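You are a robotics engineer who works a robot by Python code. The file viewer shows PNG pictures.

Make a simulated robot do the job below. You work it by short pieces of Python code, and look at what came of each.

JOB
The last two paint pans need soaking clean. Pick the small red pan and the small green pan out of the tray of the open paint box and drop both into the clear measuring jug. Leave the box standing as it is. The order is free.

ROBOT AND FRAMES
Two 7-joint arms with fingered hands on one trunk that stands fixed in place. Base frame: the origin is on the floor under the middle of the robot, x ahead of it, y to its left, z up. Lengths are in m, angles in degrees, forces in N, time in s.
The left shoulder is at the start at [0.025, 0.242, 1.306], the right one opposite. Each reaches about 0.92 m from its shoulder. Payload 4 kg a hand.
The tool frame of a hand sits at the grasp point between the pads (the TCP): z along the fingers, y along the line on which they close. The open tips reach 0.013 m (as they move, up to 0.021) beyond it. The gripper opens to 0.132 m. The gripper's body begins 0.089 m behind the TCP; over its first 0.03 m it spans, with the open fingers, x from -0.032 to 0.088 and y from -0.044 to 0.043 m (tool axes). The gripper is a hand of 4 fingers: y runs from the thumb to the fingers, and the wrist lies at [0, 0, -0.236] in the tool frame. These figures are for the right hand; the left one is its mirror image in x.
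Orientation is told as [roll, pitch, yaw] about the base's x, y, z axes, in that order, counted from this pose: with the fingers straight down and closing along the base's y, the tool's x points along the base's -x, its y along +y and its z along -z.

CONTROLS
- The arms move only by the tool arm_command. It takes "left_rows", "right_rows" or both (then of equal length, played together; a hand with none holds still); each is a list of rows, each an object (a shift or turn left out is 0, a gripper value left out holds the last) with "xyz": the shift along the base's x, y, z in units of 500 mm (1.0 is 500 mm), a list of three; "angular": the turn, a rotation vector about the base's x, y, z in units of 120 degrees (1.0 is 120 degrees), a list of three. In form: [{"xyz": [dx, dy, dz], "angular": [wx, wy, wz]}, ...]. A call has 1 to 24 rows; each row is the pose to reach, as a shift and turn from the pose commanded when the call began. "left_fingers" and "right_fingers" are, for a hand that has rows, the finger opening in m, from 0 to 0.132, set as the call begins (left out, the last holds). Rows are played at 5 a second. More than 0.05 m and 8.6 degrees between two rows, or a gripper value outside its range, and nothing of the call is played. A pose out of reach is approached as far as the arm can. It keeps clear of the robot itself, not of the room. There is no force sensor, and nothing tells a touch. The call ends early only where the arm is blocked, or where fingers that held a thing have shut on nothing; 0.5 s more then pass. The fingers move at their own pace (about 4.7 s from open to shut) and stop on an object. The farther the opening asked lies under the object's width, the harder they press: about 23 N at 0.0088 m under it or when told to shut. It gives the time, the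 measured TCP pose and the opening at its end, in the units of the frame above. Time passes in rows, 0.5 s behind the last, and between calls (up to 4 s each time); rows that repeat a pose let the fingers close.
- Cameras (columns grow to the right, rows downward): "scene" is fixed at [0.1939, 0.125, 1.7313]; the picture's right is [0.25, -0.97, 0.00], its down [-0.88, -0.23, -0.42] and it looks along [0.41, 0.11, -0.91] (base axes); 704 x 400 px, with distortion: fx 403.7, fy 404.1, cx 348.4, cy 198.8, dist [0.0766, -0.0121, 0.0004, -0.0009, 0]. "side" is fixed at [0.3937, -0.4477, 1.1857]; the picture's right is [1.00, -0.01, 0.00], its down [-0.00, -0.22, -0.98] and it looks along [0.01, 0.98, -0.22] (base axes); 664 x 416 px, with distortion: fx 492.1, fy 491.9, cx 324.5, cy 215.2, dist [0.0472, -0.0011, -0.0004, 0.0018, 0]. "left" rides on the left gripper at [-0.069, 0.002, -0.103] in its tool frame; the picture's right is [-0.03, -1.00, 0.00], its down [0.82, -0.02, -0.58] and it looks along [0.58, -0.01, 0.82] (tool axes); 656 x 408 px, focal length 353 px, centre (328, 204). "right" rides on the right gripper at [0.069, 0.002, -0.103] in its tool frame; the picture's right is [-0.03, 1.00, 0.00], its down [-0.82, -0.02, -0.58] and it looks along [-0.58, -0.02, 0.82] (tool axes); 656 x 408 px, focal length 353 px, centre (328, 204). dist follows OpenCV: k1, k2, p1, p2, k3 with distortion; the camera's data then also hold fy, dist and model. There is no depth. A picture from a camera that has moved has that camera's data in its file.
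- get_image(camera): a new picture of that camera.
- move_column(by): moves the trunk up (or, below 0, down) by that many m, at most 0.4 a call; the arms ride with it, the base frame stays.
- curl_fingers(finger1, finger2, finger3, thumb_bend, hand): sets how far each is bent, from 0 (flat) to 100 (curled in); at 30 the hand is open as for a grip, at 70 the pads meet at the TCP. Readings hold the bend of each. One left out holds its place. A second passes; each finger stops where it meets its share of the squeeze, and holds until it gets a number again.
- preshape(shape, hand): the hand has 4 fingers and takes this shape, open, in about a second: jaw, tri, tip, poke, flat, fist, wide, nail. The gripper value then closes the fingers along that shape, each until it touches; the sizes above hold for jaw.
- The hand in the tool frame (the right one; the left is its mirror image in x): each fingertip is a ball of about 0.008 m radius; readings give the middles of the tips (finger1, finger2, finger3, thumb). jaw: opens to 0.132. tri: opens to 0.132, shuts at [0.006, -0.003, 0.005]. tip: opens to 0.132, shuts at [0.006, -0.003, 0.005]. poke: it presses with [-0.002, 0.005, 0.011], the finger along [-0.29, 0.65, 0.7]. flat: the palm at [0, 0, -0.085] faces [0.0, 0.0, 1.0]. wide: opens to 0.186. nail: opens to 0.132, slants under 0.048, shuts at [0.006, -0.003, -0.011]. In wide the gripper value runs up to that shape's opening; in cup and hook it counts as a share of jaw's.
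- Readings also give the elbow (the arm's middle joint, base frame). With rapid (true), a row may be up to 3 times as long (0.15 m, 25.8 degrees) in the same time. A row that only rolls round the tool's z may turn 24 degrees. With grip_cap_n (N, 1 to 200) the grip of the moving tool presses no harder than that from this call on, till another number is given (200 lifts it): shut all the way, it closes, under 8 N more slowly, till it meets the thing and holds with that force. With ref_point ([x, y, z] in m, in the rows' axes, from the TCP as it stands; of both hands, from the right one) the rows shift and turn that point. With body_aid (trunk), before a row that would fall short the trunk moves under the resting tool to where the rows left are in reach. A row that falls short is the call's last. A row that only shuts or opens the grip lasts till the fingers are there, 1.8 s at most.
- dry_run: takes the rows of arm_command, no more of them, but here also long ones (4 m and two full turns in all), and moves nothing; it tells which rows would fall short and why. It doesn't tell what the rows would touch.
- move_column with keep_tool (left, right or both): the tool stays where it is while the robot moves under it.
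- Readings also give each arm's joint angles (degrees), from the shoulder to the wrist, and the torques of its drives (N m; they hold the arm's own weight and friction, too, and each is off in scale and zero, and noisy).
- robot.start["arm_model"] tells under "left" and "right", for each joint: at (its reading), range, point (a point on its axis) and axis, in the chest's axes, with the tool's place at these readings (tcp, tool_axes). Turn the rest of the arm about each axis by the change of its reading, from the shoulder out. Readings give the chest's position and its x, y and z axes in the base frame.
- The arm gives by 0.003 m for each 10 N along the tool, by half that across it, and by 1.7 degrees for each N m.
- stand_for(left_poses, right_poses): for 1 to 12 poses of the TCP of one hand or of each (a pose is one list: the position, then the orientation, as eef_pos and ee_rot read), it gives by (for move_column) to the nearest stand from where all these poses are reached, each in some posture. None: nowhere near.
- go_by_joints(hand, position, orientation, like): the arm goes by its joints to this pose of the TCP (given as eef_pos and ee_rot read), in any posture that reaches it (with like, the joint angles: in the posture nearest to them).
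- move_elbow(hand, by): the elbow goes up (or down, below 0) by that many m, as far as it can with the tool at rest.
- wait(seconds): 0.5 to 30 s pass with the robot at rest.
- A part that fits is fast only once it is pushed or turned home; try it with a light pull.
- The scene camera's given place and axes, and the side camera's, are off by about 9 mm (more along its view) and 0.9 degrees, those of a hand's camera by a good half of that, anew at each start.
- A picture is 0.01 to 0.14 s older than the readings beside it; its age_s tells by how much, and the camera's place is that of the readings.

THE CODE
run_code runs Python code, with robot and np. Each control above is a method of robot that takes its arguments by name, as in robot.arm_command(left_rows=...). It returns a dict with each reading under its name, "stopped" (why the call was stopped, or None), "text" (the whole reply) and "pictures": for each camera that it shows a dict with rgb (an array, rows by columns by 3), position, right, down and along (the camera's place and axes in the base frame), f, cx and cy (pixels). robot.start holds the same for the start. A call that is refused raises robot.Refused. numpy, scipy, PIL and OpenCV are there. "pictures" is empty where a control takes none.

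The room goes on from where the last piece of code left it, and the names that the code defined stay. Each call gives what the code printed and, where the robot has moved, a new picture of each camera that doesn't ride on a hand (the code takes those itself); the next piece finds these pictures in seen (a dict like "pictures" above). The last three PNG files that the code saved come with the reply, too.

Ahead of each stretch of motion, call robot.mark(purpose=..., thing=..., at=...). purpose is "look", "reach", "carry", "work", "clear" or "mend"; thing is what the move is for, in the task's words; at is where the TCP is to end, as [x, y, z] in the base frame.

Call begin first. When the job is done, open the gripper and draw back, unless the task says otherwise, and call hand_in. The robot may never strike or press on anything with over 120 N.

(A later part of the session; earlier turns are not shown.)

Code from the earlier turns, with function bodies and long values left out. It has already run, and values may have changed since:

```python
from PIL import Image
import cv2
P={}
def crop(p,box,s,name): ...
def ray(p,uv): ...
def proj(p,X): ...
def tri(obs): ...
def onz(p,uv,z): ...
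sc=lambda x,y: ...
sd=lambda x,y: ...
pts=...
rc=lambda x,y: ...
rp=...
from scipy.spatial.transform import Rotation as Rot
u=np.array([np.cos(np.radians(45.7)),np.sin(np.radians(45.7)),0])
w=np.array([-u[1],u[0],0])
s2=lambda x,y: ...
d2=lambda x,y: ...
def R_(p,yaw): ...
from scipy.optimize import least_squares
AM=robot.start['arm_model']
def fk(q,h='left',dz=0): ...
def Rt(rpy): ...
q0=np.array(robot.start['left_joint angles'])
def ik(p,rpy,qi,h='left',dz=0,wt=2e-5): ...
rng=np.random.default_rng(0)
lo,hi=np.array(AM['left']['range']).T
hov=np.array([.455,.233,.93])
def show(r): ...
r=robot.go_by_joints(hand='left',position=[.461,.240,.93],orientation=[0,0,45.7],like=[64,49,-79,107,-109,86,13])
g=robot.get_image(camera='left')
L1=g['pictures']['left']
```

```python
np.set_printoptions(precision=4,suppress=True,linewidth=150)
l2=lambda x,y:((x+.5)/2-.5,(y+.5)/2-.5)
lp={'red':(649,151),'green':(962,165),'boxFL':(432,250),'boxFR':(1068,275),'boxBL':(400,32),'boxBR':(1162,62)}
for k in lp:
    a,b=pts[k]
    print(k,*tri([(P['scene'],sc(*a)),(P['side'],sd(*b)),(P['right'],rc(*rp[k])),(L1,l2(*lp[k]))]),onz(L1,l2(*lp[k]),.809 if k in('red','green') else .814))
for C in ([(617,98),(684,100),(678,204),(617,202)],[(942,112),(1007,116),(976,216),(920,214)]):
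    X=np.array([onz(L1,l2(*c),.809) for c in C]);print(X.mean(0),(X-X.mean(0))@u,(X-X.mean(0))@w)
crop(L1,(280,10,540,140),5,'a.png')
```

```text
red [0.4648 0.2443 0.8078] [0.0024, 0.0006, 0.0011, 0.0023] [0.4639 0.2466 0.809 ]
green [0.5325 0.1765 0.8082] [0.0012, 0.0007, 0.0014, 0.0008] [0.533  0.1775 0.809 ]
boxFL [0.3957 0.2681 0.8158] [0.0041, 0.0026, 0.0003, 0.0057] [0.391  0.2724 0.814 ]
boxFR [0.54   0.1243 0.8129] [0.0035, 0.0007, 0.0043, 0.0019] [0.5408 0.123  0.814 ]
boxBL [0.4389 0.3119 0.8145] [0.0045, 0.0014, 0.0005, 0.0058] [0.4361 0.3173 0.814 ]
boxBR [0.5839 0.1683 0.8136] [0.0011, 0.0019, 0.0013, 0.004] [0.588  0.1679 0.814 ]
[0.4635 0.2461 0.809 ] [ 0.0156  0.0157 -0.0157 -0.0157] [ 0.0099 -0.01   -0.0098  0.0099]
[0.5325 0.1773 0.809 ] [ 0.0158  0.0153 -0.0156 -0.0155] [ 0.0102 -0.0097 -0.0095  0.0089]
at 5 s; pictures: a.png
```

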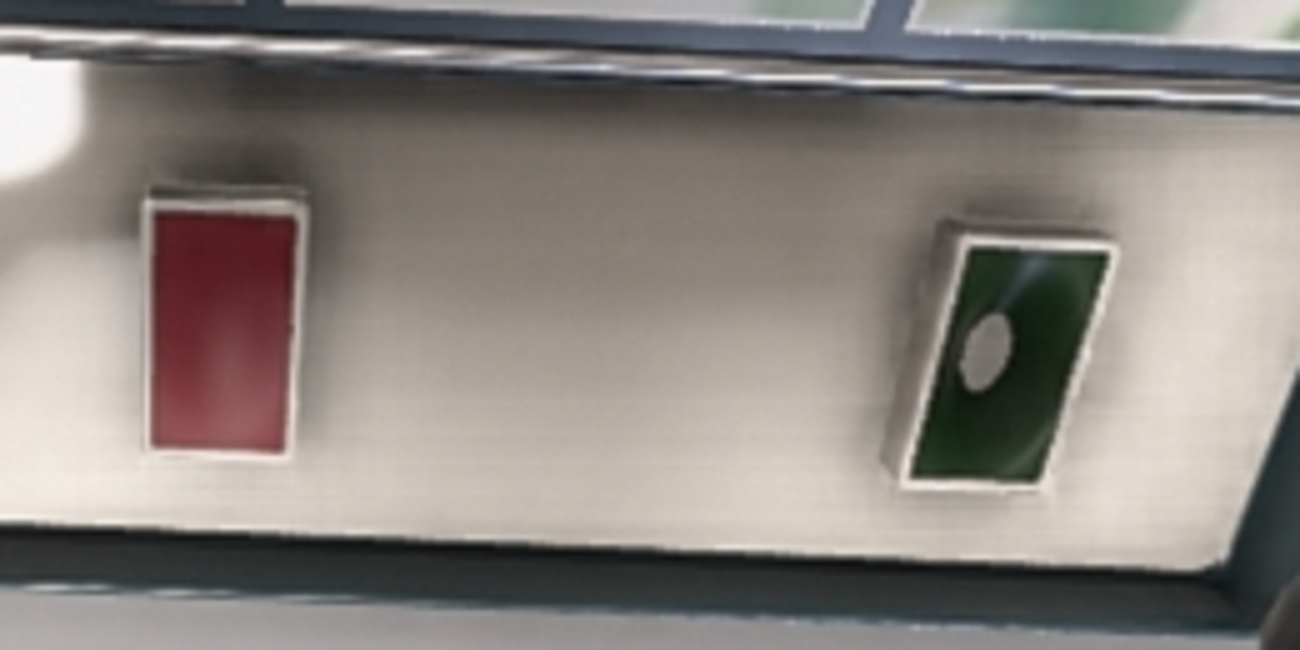

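```python
cmd=np.array([.461,.240,.93])
def path(P_,**kw):
    global cmd
    rows=[{'xyz':[float(v) for v in (np.array(p)-cmd)/.5]} for p in P_]
    r=robot.arm_command(left_rows=rows,**kw)
    cmd=np.array(P_[-1],float) if not r['stopped'] else np.array(r['left_eef_pos'])
    show(r);return r
def line(a,b,n,ease=True):
    s=np.arange(1,n+1)/n
    if ease:s=.5*s+.5*(1-np.cos(np.pi*s))/2
    return [np.array(a)+(np.array(b)-np.array(a))*t for t in s]
r=path(line(cmd,[.459,.245,.86],15),left_fingers=.031)
print(r['text'][:300])
g=robot.get_image(camera='left');L2=g['pictures']['left'];show(g)
crop(L2,(0,0,656,408),2,'a.png')
S2=robot.get_image(camera='side')['pictures']['side'];crop(S2,(290,220,490,416),5,'b.png')
```

```text
stopped None
time 8.6
left_eef_pos [0.4587, 0.2445, 0.8607]
left_ee_rot [0.1, 0.3, 45.9]
left_width 0.0312
left_shape nail
left_bend [65.0, 65.0, 65.0, 50.0]
left_fingertips [[-0.0182, 0.0232, -0.0102], [0.018, 0.0222, -0.0098], [0.0175, -0.0224, -0.01], [-0.0182, -0.0241, -0.0099]]
left_joint angles [58.4, 48.0, -80.3, 101.1, -113.9, 79.6, 9.3]
left_joint torques [15.94, 3.08, 8.29, 3.87, -0.14, -0.12, 0.17]
time: 8.6
left_eef_pos: [0.4587, 0.2445, 0.8607]
left_ee_rot: [0.1, 0.3, 45.9]
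left_width: 0.0312
left_shape: nail
left_bend: [65.0, 65.0, 65.0, 50.0]
left_fingertips: [[-0.0182, 0.0232, -0.0102], [0.018, 0.0222, -0.0098], [0.0175, -0.0224, -0.01], [-0.0182, -0.0241, -0.0099]]
left_joint angles: [58
stopped None
time None
left_eef_pos None
left_ee_rot None
left_width None
left_shape None
left_bend None
left_fingertips None
left_joint angles None
left_joint torques None
at 9 s; pictures: scene, side, a.png, b.png
```

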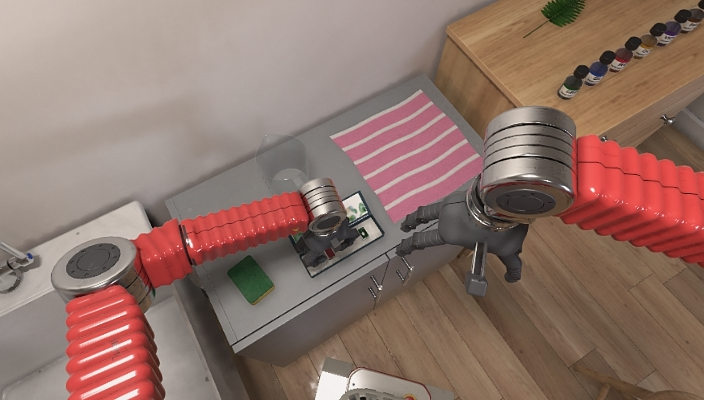

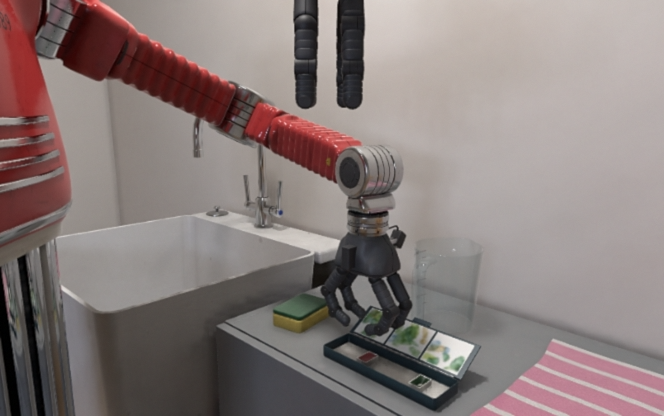

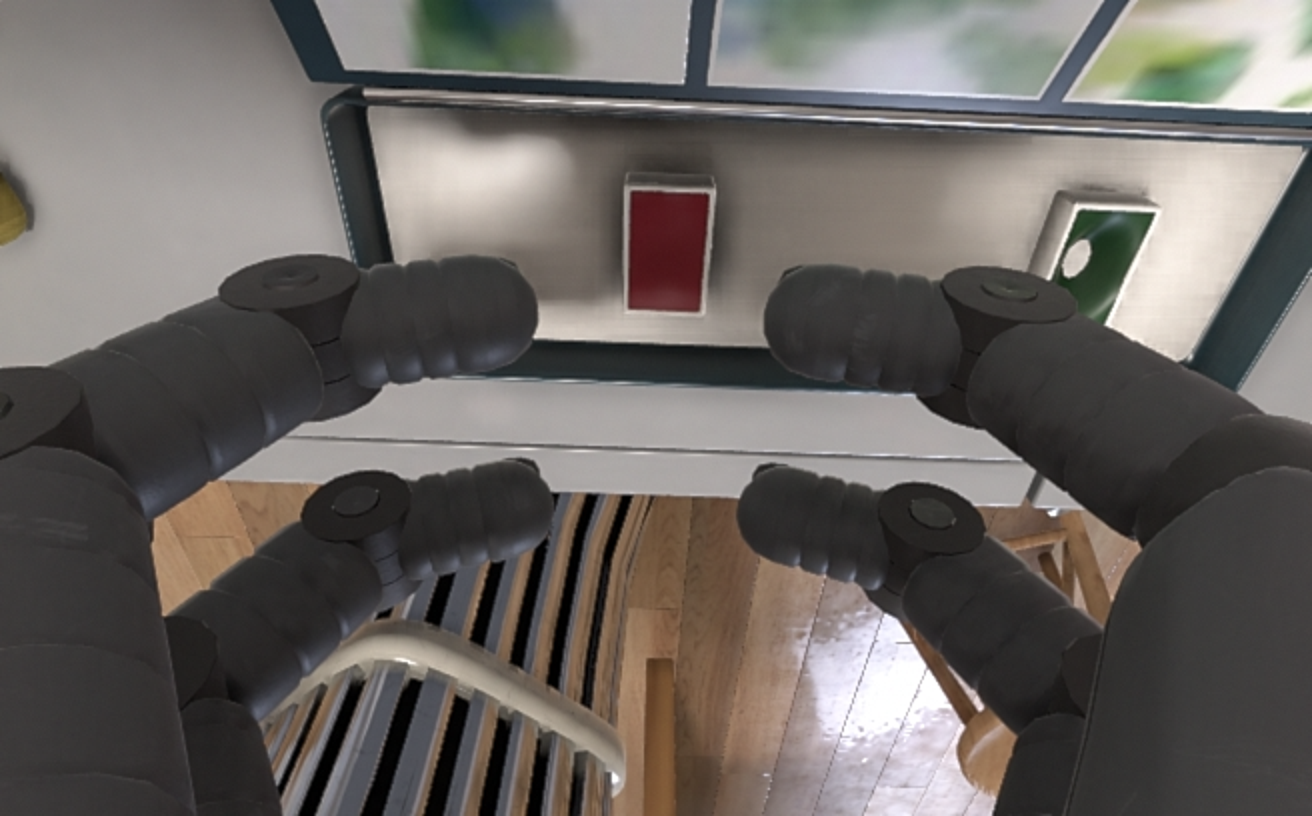

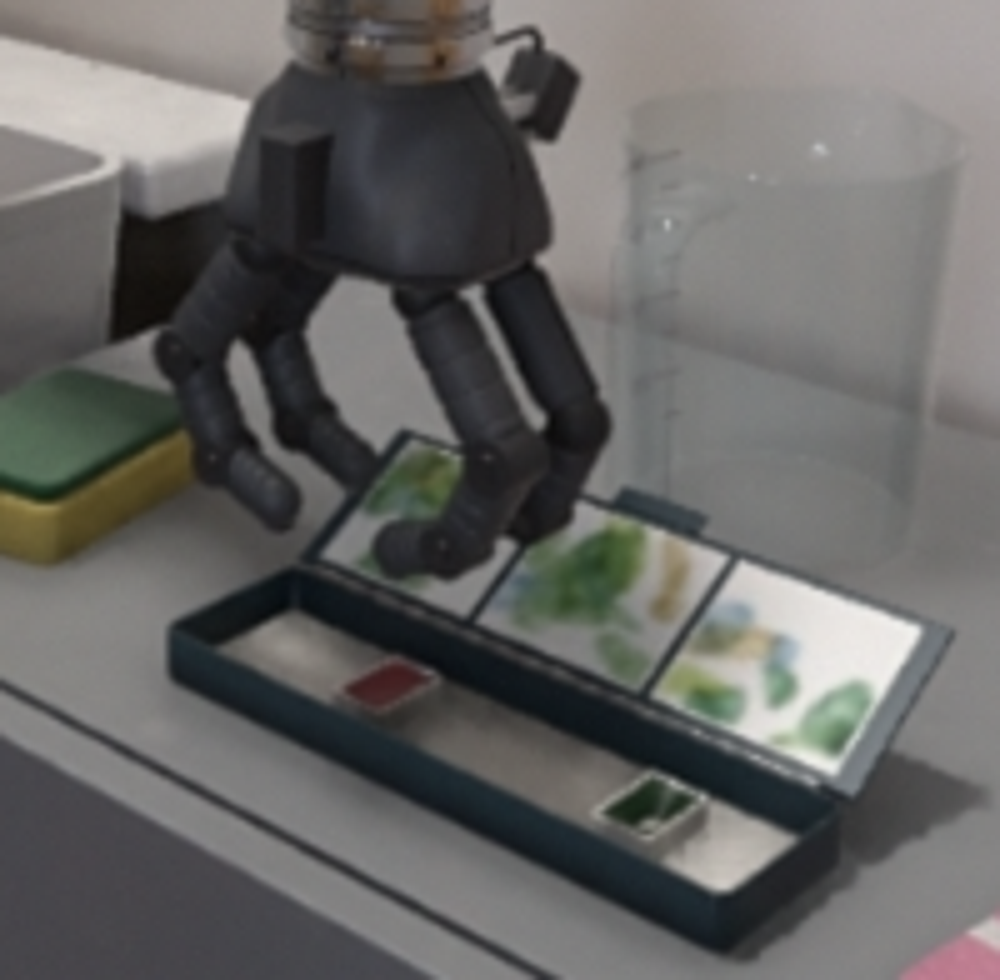

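```python
def avg(cam,n=6):
    ps=[robot.get_image(camera=cam)['pictures'][cam] for _ in range(n)]
    p=dict(ps[-1]);p['rgb']=np.mean([q['rgb'] for q in ps],0).round().astype('uint8');return p
L2=avg('left');S2=avg('side')
def cropg(p,box,s,name,g=.6):
    q=dict(p);q['rgb']=(255*(p['rgb']/255.)**g).astype('uint8');crop(q,box,s,name)
cropg(L2,(230,30,430,210),6,'a.png')
cropg(L2,(480,40,656,210),6,'b.png')
cropg(S2,(315,295,465,416),8,'c.png')
print({k:v for k,v in L2.items() if k!='rgb'})
```

```text
{'position': array([0.5064, 0.296 , 0.9636]), 'right': array([ 0.7348, -0.6782,  0.0013]), 'down': array([-0.5521, -0.597 ,  0.5819]), 'along': array([-0.3939, -0.4284, -0.8132]), 'f': 352.8, 'cx': 328.0, 'cy': 204.0, 'age_s': 0.031}
at 9 s; pictures: a.png, b.png, c.png
```

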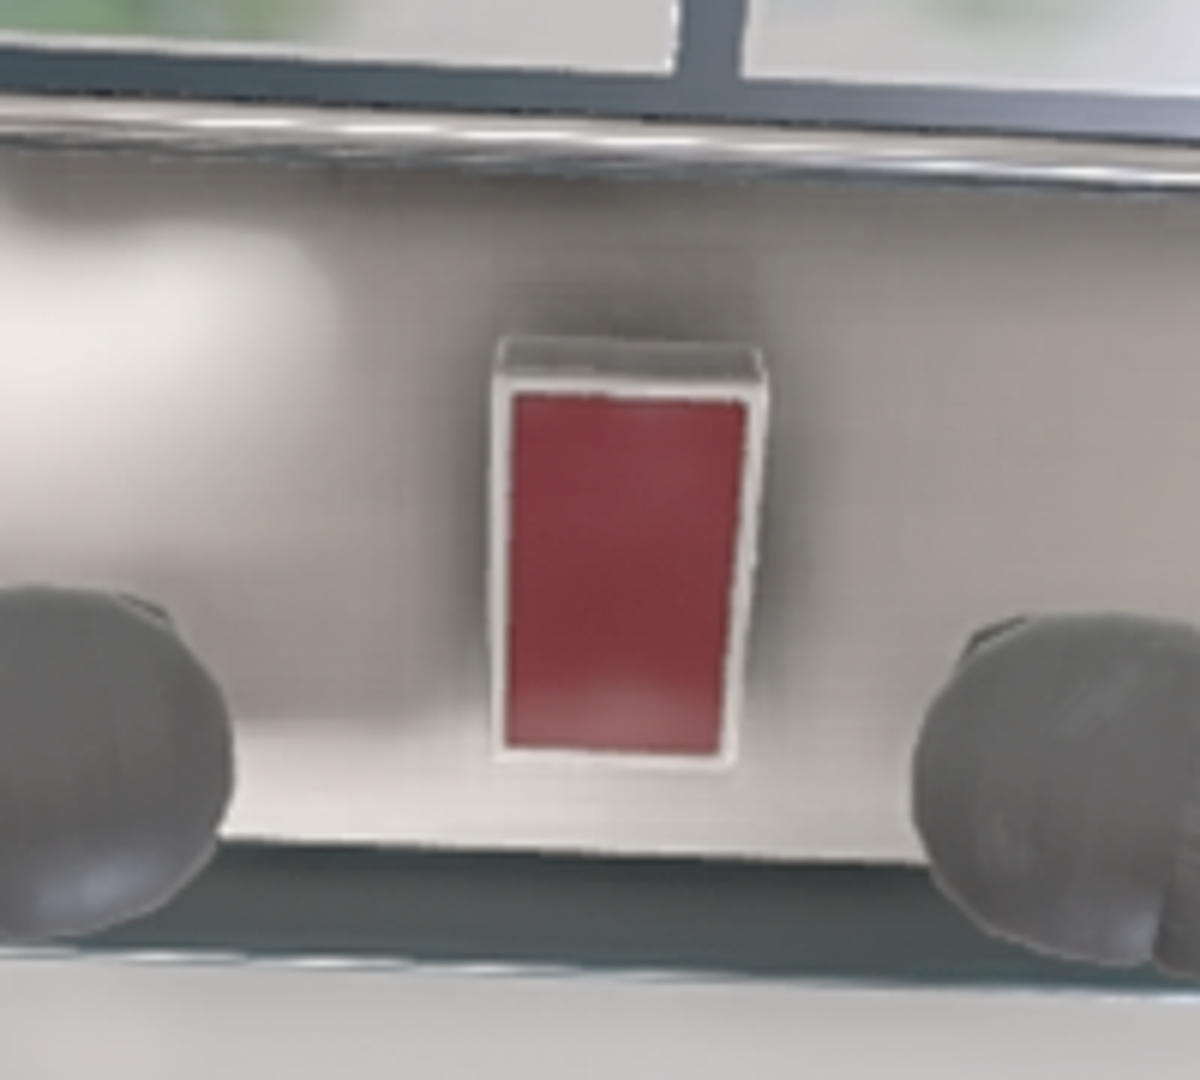

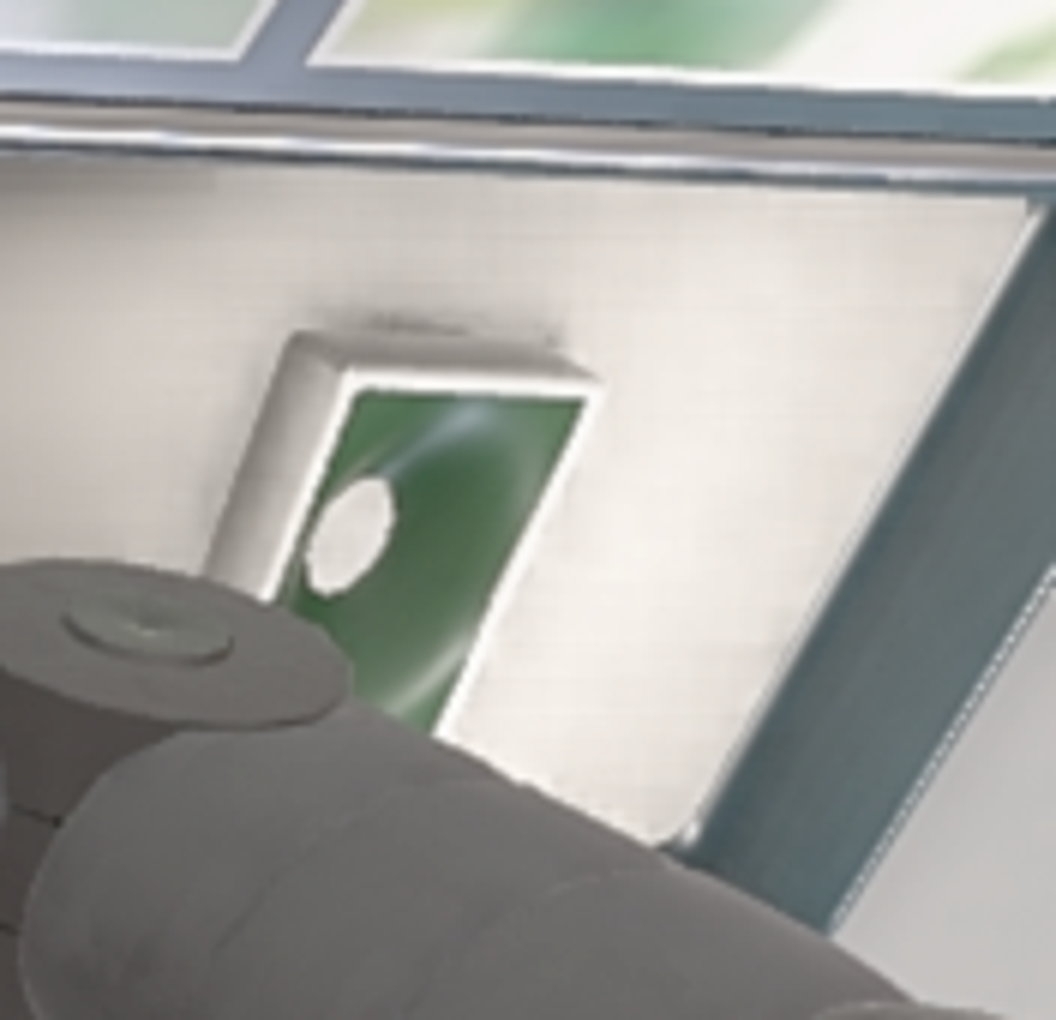

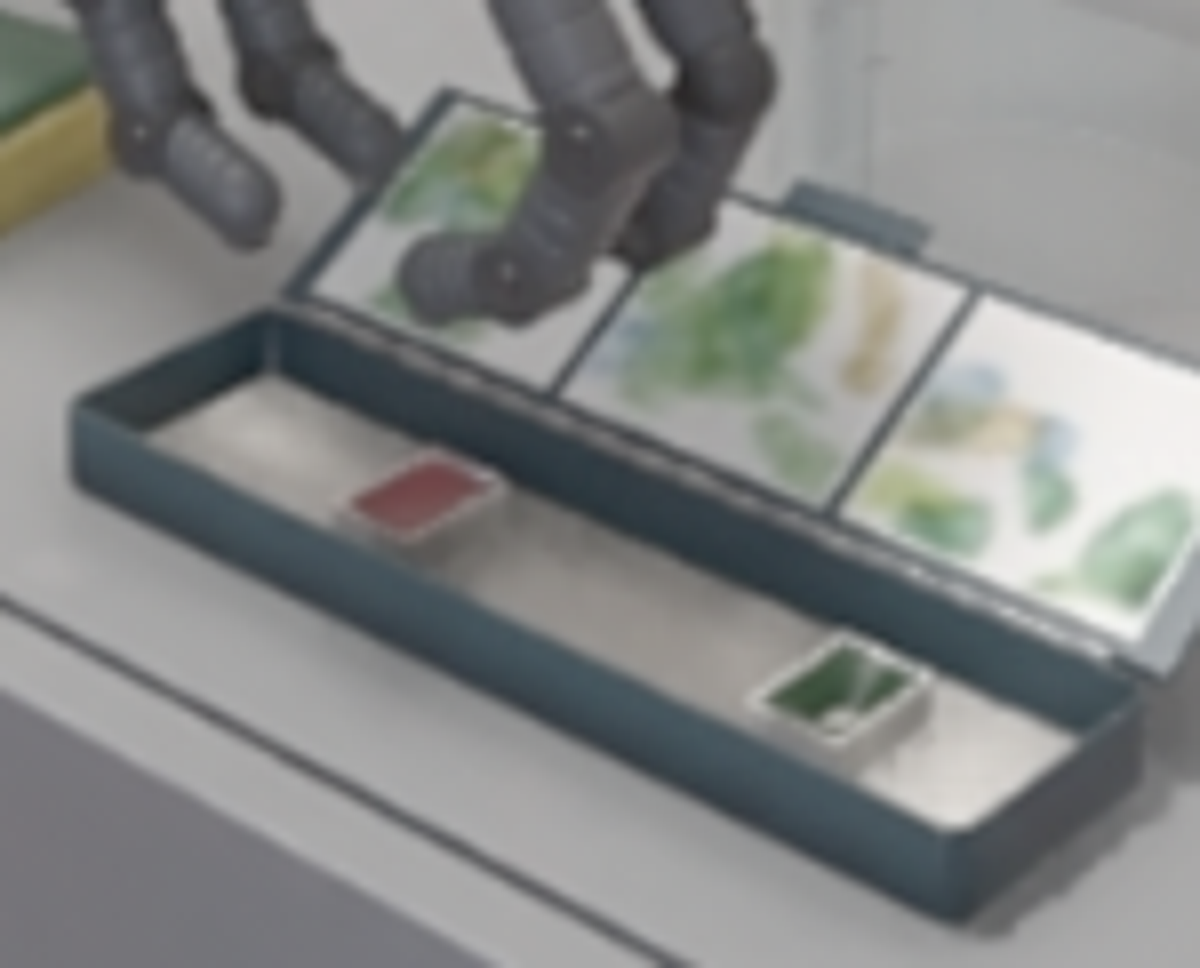

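```python
def cc(x0,y0,s): return lambda x,y:(x0+(x+.5)/s-.5,y0+(y+.5)/s-.5)
A2=cc(230,30,6);B2=cc(480,40,6);C2=cc(315,295,8);A1=cc(280,10,5)
T2=(np.array([0.4587,0.2445,0.8607]),Rt([.1,.3,45.9]));T1=(np.array([0.4613,0.2388,0.9304]),Rt([0,.3,45.9]))
tp=lambda T,v:T[0]+T[1]@np.array(v)
print(proj(L2,[tp(T2,[-.018,0,-.007]),tp(T2,[.018,0,-.007]),tp(T2,[-.018,0,-.01]),tp(T2,[.018,0,-.01])]))
im=cv2.resize((255*(L2['rgb']/255.)**.6).astype('uint8'),None,fx=2,fy=2,interpolation=cv2.INTER_CUBIC)
def ball(im,p,X,rad,s,x0=0,y0=0,col=(255,0,0)):
    d=X-p['position'];d/=np.linalg.norm(d);a=np.cross(d,[0,1,0.]);a/=np.linalg.norm(a);b=np.cross(d,a)
    t=np.linspace(0,2*np.pi,40);q=proj(p,X+rad*(np.outer(np.cos(t),a)+np.outer(np.sin(t),b)))
    cv2.polylines(im,[(((q-[x0,y0])+.5)*s-.5).round().astype(np.int32)],True,col,1)
tips2=[[-.018,.0232,-.01],[.018,.0225,-.01],[.018,-.0225,-.01],[-.018,-.024,-.01]]
tips1=[[-.018,.074,.005],[.018,.074,.005],[.018,-.0735,.005],[-.018,-.074,.005]]
for t in tips2: ball(im,L2,tp(T2,t),.008,2)
Image.fromarray(im).save('a.png')
im=cv2.resize((255*(L1['rgb']/255.)**.6).astype('uint8'),None,fx=2,fy=2,interpolation=cv2.INTER_CUBIC)
for t in tips1: ball(im,L1,tp(T1,t),.008,2)
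Image.fromarray(im).save('b.png')
im=cv2.resize((255*(S2['rgb'][255:385,310:450]/255.)**.6).astype('uint8'),None,fx=8,fy=8,interpolation=cv2.INTER_CUBIC)
for t in tips2: ball(im,S2,tp(T2,t),.008,8,310,255)
Image.fromarray(im).save('c.png')
```

```text
[[328.6621 160.2646]
 [326.1654 247.5072]
 [328.7091 165.0235]
 [326.1564 253.1708]]
at 9 s; pictures: a.png, b.png, c.png
```

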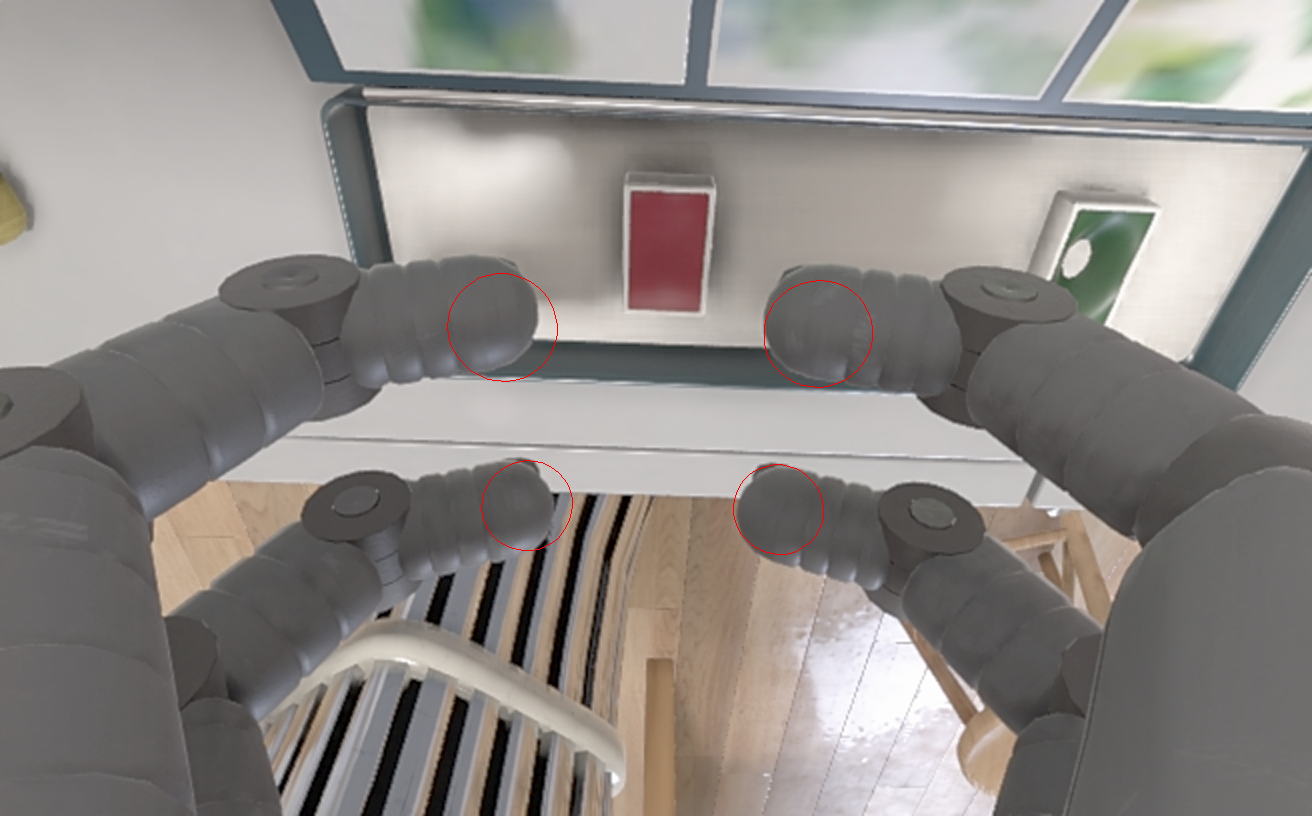

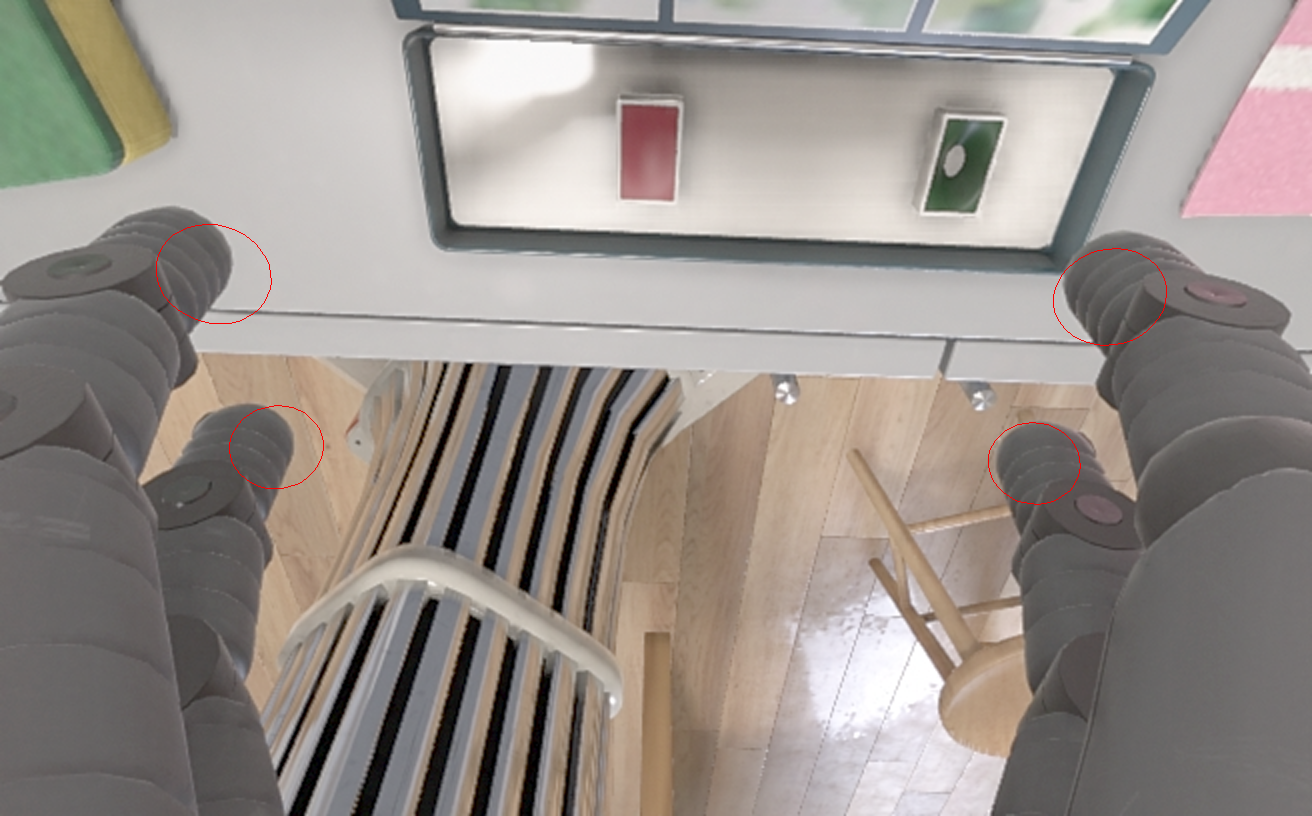

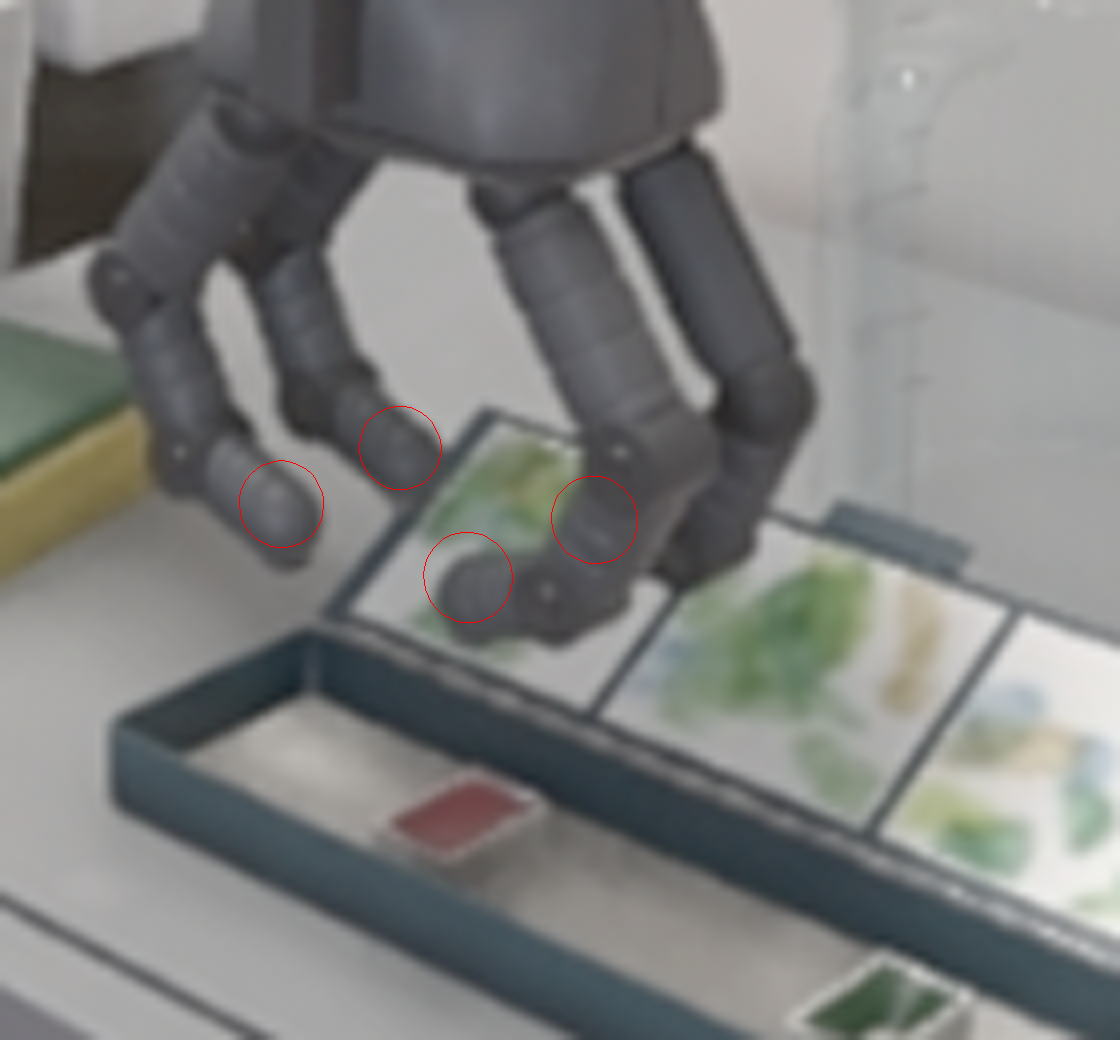

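```python
def adj(p,d):
    q=dict(p);M=np.stack([p['right'],p['down'],p['along']],1)
    q['position']=p['position']+M@d[:3];M=M@Rot.from_rotvec(d[3:]).as_matrix()
    q['right'],q['down'],q['along']=M.T;return q
S8=cc(310,255,8)
names='cx cy yaw zf hl hw wh ra rb ga gb pl pw ph'.split()
x0=np.r_[.49,.218,np.radians(45.7),.802,.099,.029,.016,0,.04,0,-.056,.015,.0095,.01,np.zeros(24)]
def unpack(x):
    m=dict(zip(names,x));U=np.array([np.cos(m['yaw']),np.sin(m['yaw']),0]);W=np.array([-U[1],U[0],0])
    B=lambda a,b,h:np.array([m['cx'],m['cy'],m['zf']])+a*U+b*W+[0,0,h]
    return m,U,W,B,x[14:].reshape(4,6)
extra=[]
def res(x):
    m,U,W,B,D=unpack(x);l1=adj(L1,D[0]);l2_=adj(L2,D[0]);s=adj(S2,D[1]);sn=adj(P['scene'],D[2]);rt=adj(P['right'],D[3])
    R=[]
    def pt(c,X,uv,sg=.5): R.extend((proj(c,X)[0]-uv)/sg)
    def ln(c,X,Y,uv,sg=.5):
        a,b=proj(c,[X,Y]);d=(b-a)/np.linalg.norm(b-a);e=np.array(uv)-a;R.append((d[0]*e[1]-d[1]*e[0])/sg)
    def tg(c,X,uv):
        o,v=ray(c,uv);R.append((np.linalg.norm(np.cross(X-o,v))-.008)/.0008)
    rd=lambda i,j,k=1:B(m['ra']+i*m['pl'],m['rb']+j*m['pw'],k*m['ph'])
    gr=lambda i,j,k=1:B(m['ga']+i*m['pl'],m['gb']+j*m['pw'],k*m['ph'])
    bx=lambda i,j,k,t=0:B(i*(m['hw']+t),j*(m['hl']+t),k*m['wh'])
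    for i,Q in {0:[(538,312),(528,345),(527,280)],3:[(764,320),(775,353),(775,287)],1:[(554,505),(543,533),(541,475)],2:[(737,510),(748,540),(748,480)]}.items():
        for q in Q: tg(l2_,tp(T2,tips2[i]),l2(*q))
    for i,Q in {0:[(232,260),(218,225)],3:[(1064,280),(1080,248)],1:[(293,437),(280,412)],2:[(997,460),(1010,431)]}.items():
        for q in Q: tg(l1,tp(T1,tips1[i]),l2(*q))
    pt(s,tp(T2,tips2[1]),S8(280,520),.8);pt(s,tp(T2,tips2[2]),S8(480,593),.8)
    for ij,q in {(1,1):(493,373),(1,-1):(770,382),(-1,-1):(736,770),(-1,1):(489,762),(1,1,0):(501,337),(1,-1,0):(759,346)}.items(): pt(l2_,rd(*ij),A2(*q))
    for ij,q in {(1,1):(343,366),(1,-1):(607,381),(1,1,0):(291,331),(1,-1,0):(545,345)}.items(): pt(l2_,gr(*ij),B2(*q))
    for ij,q in {(1,1):(142,198),(1,-1):(310,203),(-1,-1):(294,463),(-1,1):(141,457)}.items(): pt(l1,rd(*ij),A1(*q))
    for ij,q in {(1,1):(958,234),(1,-1):(1121,241),(-1,-1):(1046,492),(-1,1):(899,487),(1,1,0):(940,220),(-1,1,0):(882,463)}.items(): pt(l1,gr(*ij),A1(*q))
    for ij,q in {(1,1):(435,446),(1,-1):(503,481),(-1,-1):(402,545),(-1,1):(334,508)}.items(): pt(s,rd(*ij),C2(*q))
    for ij,q in {(1,1):(847,637),(1,-1):(930,678),(-1,-1):(838,748),(-1,1):(748,703),(1,-1,0):(927,718)}.items(): pt(s,gr(*ij),C2(*q))
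    pt(sn,rd(0,0),sc(537,793));pt(sn,gr(0,0),sc(740,677));pt(rt,rd(0,0),rc(523,341));pt(rt,gr(0,0),rc(236,584))
    for q in [(230,839),(900,863)]: ln(l2_,bx(-1,1,0),bx(-1,-1,0),A2(*q))
    for q in [(150,953),(950,986)]: ln(l2_,bx(-1,1,1),bx(-1,-1,1),A2(*q))
    for q in [(100,152),(1100,194)]: ln(l2_,bx(1,1,1),bx(1,-1,1),A2(*q))
    for q in [(100,161),(900,193)]: ln(l2_,bx(1,1,1),bx(1,-1,1),B2(*q))
    for q in [(1040,225),(720,800)]: ln(l2_,bx(1,-1,0),bx(-1,-1,0),B2(*q))
    for q in [(1040,590),(840,915)]: ln(l2_,bx(1,-1,1),bx(-1,-1,1),B2(*q))
    for q in [(369,120),(391,255)]: ln(l2_,bx(1,1,0),bx(-1,1,0),l2(*q),1)
    for q in [(50,523),(1150,571)]: ln(l1,bx(-1,1,0),bx(-1,-1,0),A1(*q))
    for q in [(50,579),(1150,630)]: ln(l1,bx(-1,1,1),bx(-1,-1,1),A1(*q))
    for q in [(432,60),(450,210)]: ln(l1,bx(1,1,0),bx(-1,1,0),l2(*q),1)
    for q in [(1111,85),(1056,232)]: ln(l1,bx(1,-1,0),bx(-1,-1,0),l2(*q),1)
    pt(s,bx(1,1,0),C2(272,370),1);pt(s,bx(1,1,1),C2(270,310),1);pt(s,bx(-1,-1,1),C2(958,836),1);pt(s,bx(-1,1,1),C2(72,402),1)
    for f in extra: f(locals())
    for d,(a,b) in zip(D,[(.003,.006),(.006,.01),(.006,.01),(.003,.006)]): R.extend(d[:3]/a);R.extend(d[3:]/b)
    return np.array(R)
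sol=least_squares(res,x0,x_scale=.001,diff_step=None)
sdv=np.sqrt(np.diag(np.linalg.inv(sol.jac.T@sol.jac)))
m,U,W,B,D=unpack(sol.x)
for n,v,e in zip(names,sol.x,sdv): print(n,round(v,4),round(e,4))
print(np.degrees(m['yaw']),D,np.sqrt(np.mean(sol.fun**2)),np.abs(sol.fun).max())
print(B(m['ra'],m['rb'],0),B(m['ga'],m['gb'],0))
l2a=adj(L2,D[0]);s2a=adj(S2,D[1])
def ontool(c,uv,x,T=T2):
    o,v=ray(c,uv);o=T[1].T@(o-T[0]);v=T[1].T@v;return o+v*(x-o[0])/v[0]
for q in [(180,453),(118,275),(550,591),(620,452),(288,570),(555,645)]: print(q,ontool(s2a,S8(*q),.028),ontool(s2a,S8(*q),.018))
for q in [(290,279),(1009,287),(0,405)]: print(q,ontool(l2a,l2(*q),-.028))
for q in [(356,499),(932,513)]: print(q,ontool(l2a,l2(*q),.008))
for q in [(528,460),(765,465)]: print(q,ontool(l2a,l2(*q),.014))
```

```text
cx 0.49 0.0004
cy 0.2185 0.0005
yaw 0.7815 0.0042
zf 0.8044 0.0006
hl 0.0992 0.0004
hw 0.029 0.0001
wh 0.0164 0.0002
ra -0.0011 0.0001
rb 0.0363 0.0003
ga -0.001 0.0002
gb -0.0582 0.0002
pl 0.0149 0.0001
pw 0.0094 0.0001
ph 0.008 0.0002
44.775619035891744 [[ 0.001   0.0025  0.0081  0.0108  0.0039  0.0028]
 [-0.0024 -0.005   0.0048 -0.0033  0.0027 -0.0006]
 [-0.0005  0.0003 -0.0004 -0.001  -0.0008  0.0022]
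 [ 0.0008  0.0003  0.0004 -0.0008  0.0013  0.0011]] 0.9541688173432878 2.986817846123472
[0.4636 0.2435 0.8044] [0.5303 0.1766 0.8044]
(180, 453) [ 0.028   0.0399 -0.0217] [ 0.018   0.049  -0.0157]
(118, 275) [ 0.028   0.0562 -0.0528] [ 0.018   0.0657 -0.0475]
(550, 591) [ 0.028  -0.0474 -0.0229] [ 0.018 -0.04  -0.017]
(620, 452) [ 0.028  -0.0612 -0.053 ] [ 0.018  -0.0541 -0.0477]
(288, 570) [ 0.028   0.0126 -0.0069] [ 0.018   0.0212 -0.0007]
(555, 645) [ 0.028  -0.0488 -0.0133] [ 0.018  -0.0414 -0.0072]
(290, 279) [-0.028   0.0413 -0.0225]
(1009, 287) [-0.028  -0.043  -0.0209]
(0, 405) [-0.028   0.0547 -0.0485]
(356, 499) [ 0.008   0.0424 -0.02  ]
(932, 513) [ 0.008  -0.0425 -0.0215]
(528, 460) [ 0.014   0.0201 -0.003 ]
(765, 465) [ 0.014  -0.0208 -0.0035]
at 9 s; pictures: none, as the robot has not moved
```

```python
cyaw=45.7
def path(P_,yaw=None,**kw):
    global cmd,cyaw
    n=len(P_);dy=0 if yaw is None else yaw-cyaw
    rows=[{'xyz':[float(v) for v in (np.array(p)-cmd)/.5],'angular':[0,0,dy*(i+1)/n/120]} for i,p in enumerate(P_)]
    r=robot.arm_command(left_rows=rows,**kw)
    cmd=np.array(P_[-1],float) if not r['stopped'] else np.array(r['left_eef_pos']);cyaw+=dy
    show(r);return r
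gR=B(m['ra']-.0072-.018,m['rb'],0);print(gR)
robot.mark(purpose='reach',thing='small red pan',at=[float(v) for v in gR])
a=cmd.copy();b=np.r_[gR[:2]+[.0003,.0005],.811]
Pp=[np.r_[a[:2]+(b[:2]-a[:2])*s,a[2]+(b[2]-a[2])*t] for s,t in zip([.25,.6,.9,1,1,1],[.1,.28,.5,.72,.9,1])]
r=path(Pp,yaw=44.8)
L3=avg('left',3);S3=avg('side',3);T3=(np.array(r['left_eef_pos']),Rt(r['left_ee_rot']))
def overlay(L,S,T,tips):
    im=cv2.resize((255*(L['rgb'][60:300,180:480]/255.)**.6).astype('uint8'),None,fx=4,fy=4,interpolation=cv2.INTER_CUBIC)
    c=adj(L,D[0])
    for t in tips: ball(im,c,tp(T,t),.008,4,180,60)
    for a,b in [('ra','rb'),('ga','gb')]:
        q=proj(c,[B(m[a]+i*m['pl'],m[b]+j*m['pw'],m['ph']) for i,j in [(1,1),(1,-1),(-1,-1),(-1,1)]])
        cv2.polylines(im,[(((q-[180,60])+.5)*4-.5).round().astype(np.int32)],True,(0,255,255),1)
    q=proj(c,[B(i*m['hw'],j*m['hl'],m['wh']) for i,j in [(1,1),(1,-1),(-1,-1),(-1,1)]])
    cv2.polylines(im,[(((q-[180,60])+.5)*4-.5).round().astype(np.int32)],True,(255,255,0),1)
    Image.fromarray(im).save('a.png');cropg(S,(305,285,465,416),7,'b.png')
overlay(L3,S3,T3,r['left_fingertips'])
```

```text
[0.4458 0.2257 0.8044]
stopped None
time 10.1
left_eef_pos [0.446, 0.2288, 0.8108]
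left_ee_rot [0.1, 0.0, 44.9]
left_width 0.0312
left_shape nail
left_bend [65.0, 65.0, 65.0, 50.0]
left_fingertips [[-0.0182, 0.0232, -0.0102], [0.018, 0.0222, -0.0098], [0.0175, -0.0224, -0.01], [-0.0182, -0.0241, -0.0099]]
left_joint angles [54.2, 44.6, -82.5, 97.9, -118.8, 75.3, 10.2]
left_joint torques [15.94, 3.99, 7.83, 4.6, -0.11, -0.1, 0.14]
at 10 s; pictures: scene, side, a.png, b.png
```

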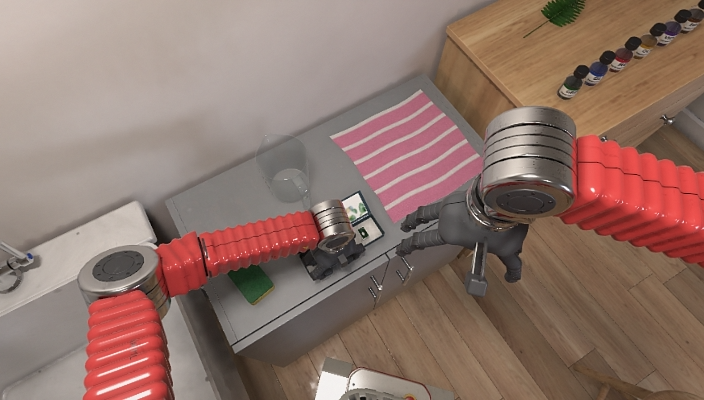

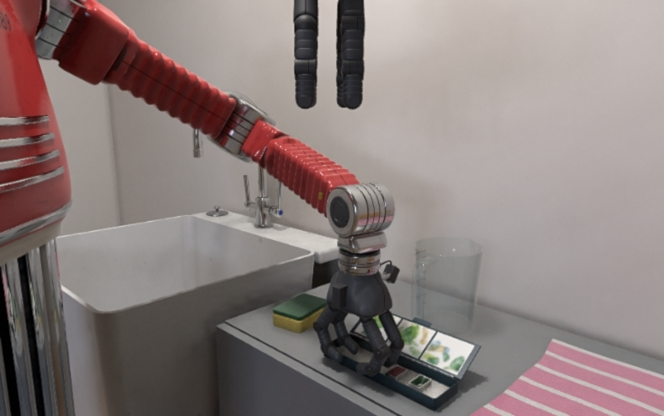

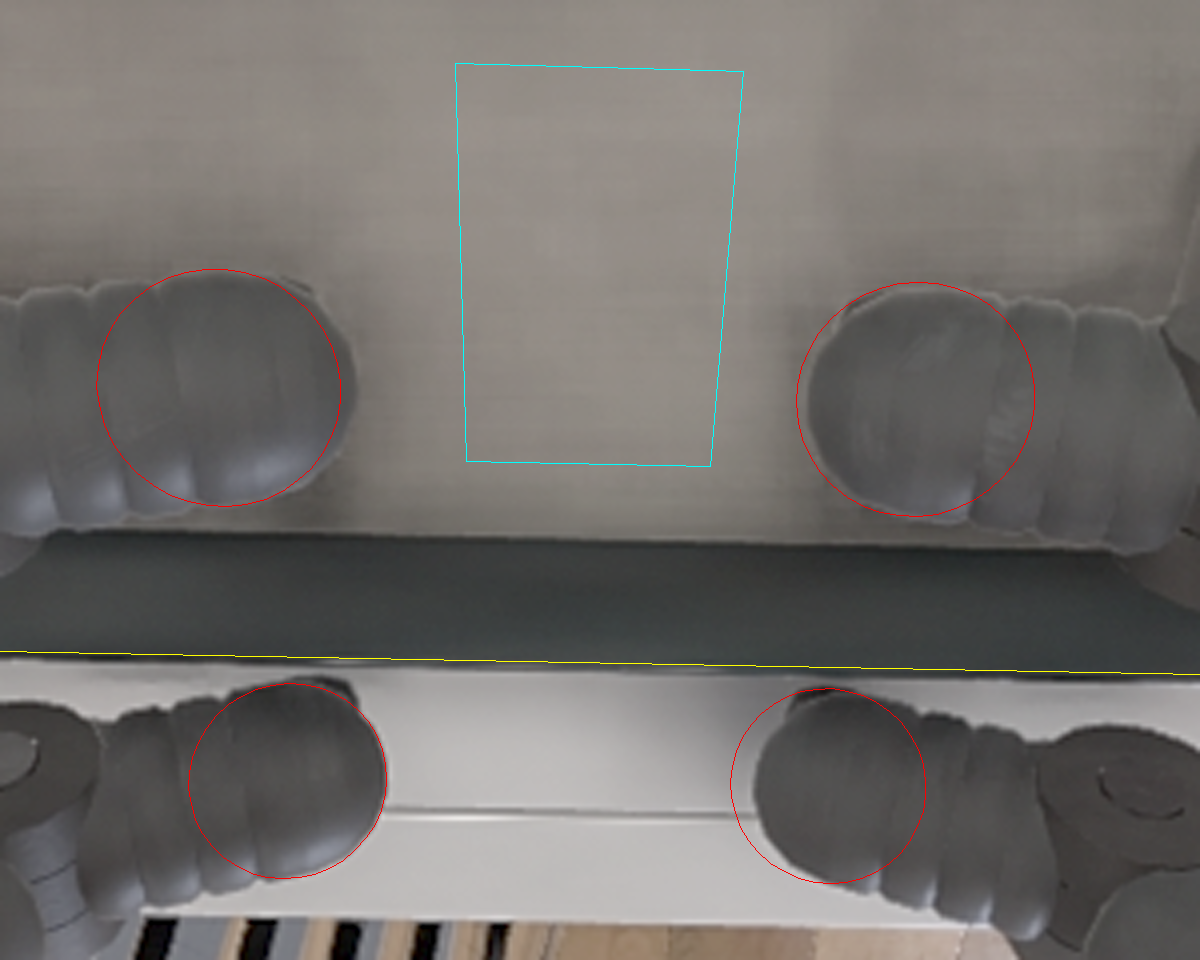

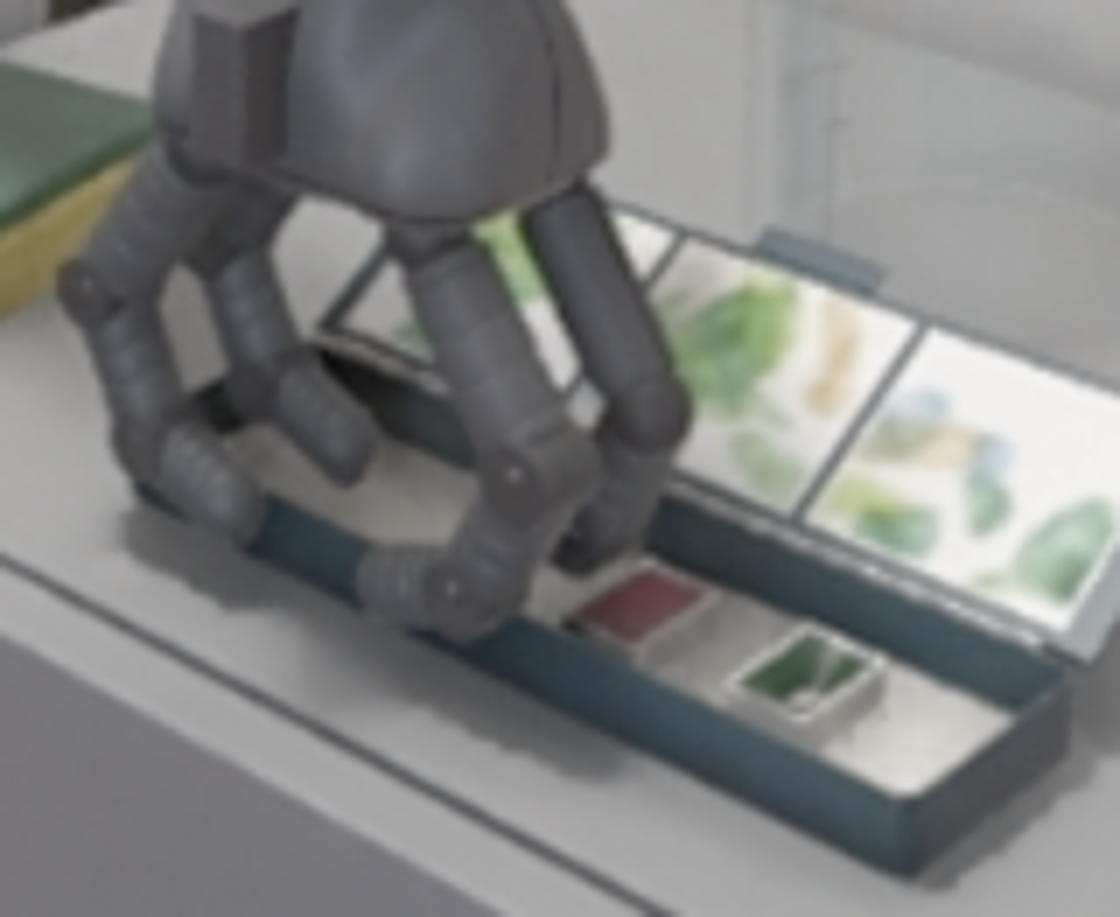

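```python
cropg(L3,(0,0,656,408),2,'a.png')
cropg(L3,(456,20,656,220),5,'b.png')
N3=avg('scene',4);cropg(N3,(285,190,395,290),9,'c.png')
S7=cc(305,285,7)
s3a=adj(S3,D[1])
loc=lambda X:np.array([(X-B(0,0,0))@U,(X-B(0,0,0))@W,X[2]-m['zf']])
for Q in ([(650,560),(718,593),(632,652),(560,617)],[(810,627),(884,663),(802,725),(724,685)]):
    X=np.array([loc(onz(s3a,S7(*q),m['zf']+m['ph'])) for q in Q]);print(X,X.mean(0))
print(loc(T3[0]))
```

```text
[[ 0.0127 -0.0106  0.008 ]
 [ 0.012  -0.0284  0.008 ]
 [-0.0187 -0.0293  0.008 ]
 [-0.0186 -0.0111  0.008 ]] [-0.0031 -0.0198  0.008 ]
[[ 0.0145 -0.0491  0.008 ]
 [ 0.0138 -0.067   0.008 ]
 [-0.0163 -0.0679  0.008 ]
 [-0.0155 -0.0492  0.008 ]] [-0.0009 -0.0583  0.008 ]
[-0.024   0.0383  0.0064]
at 10 s; pictures: a.png, b.png, c.png
```

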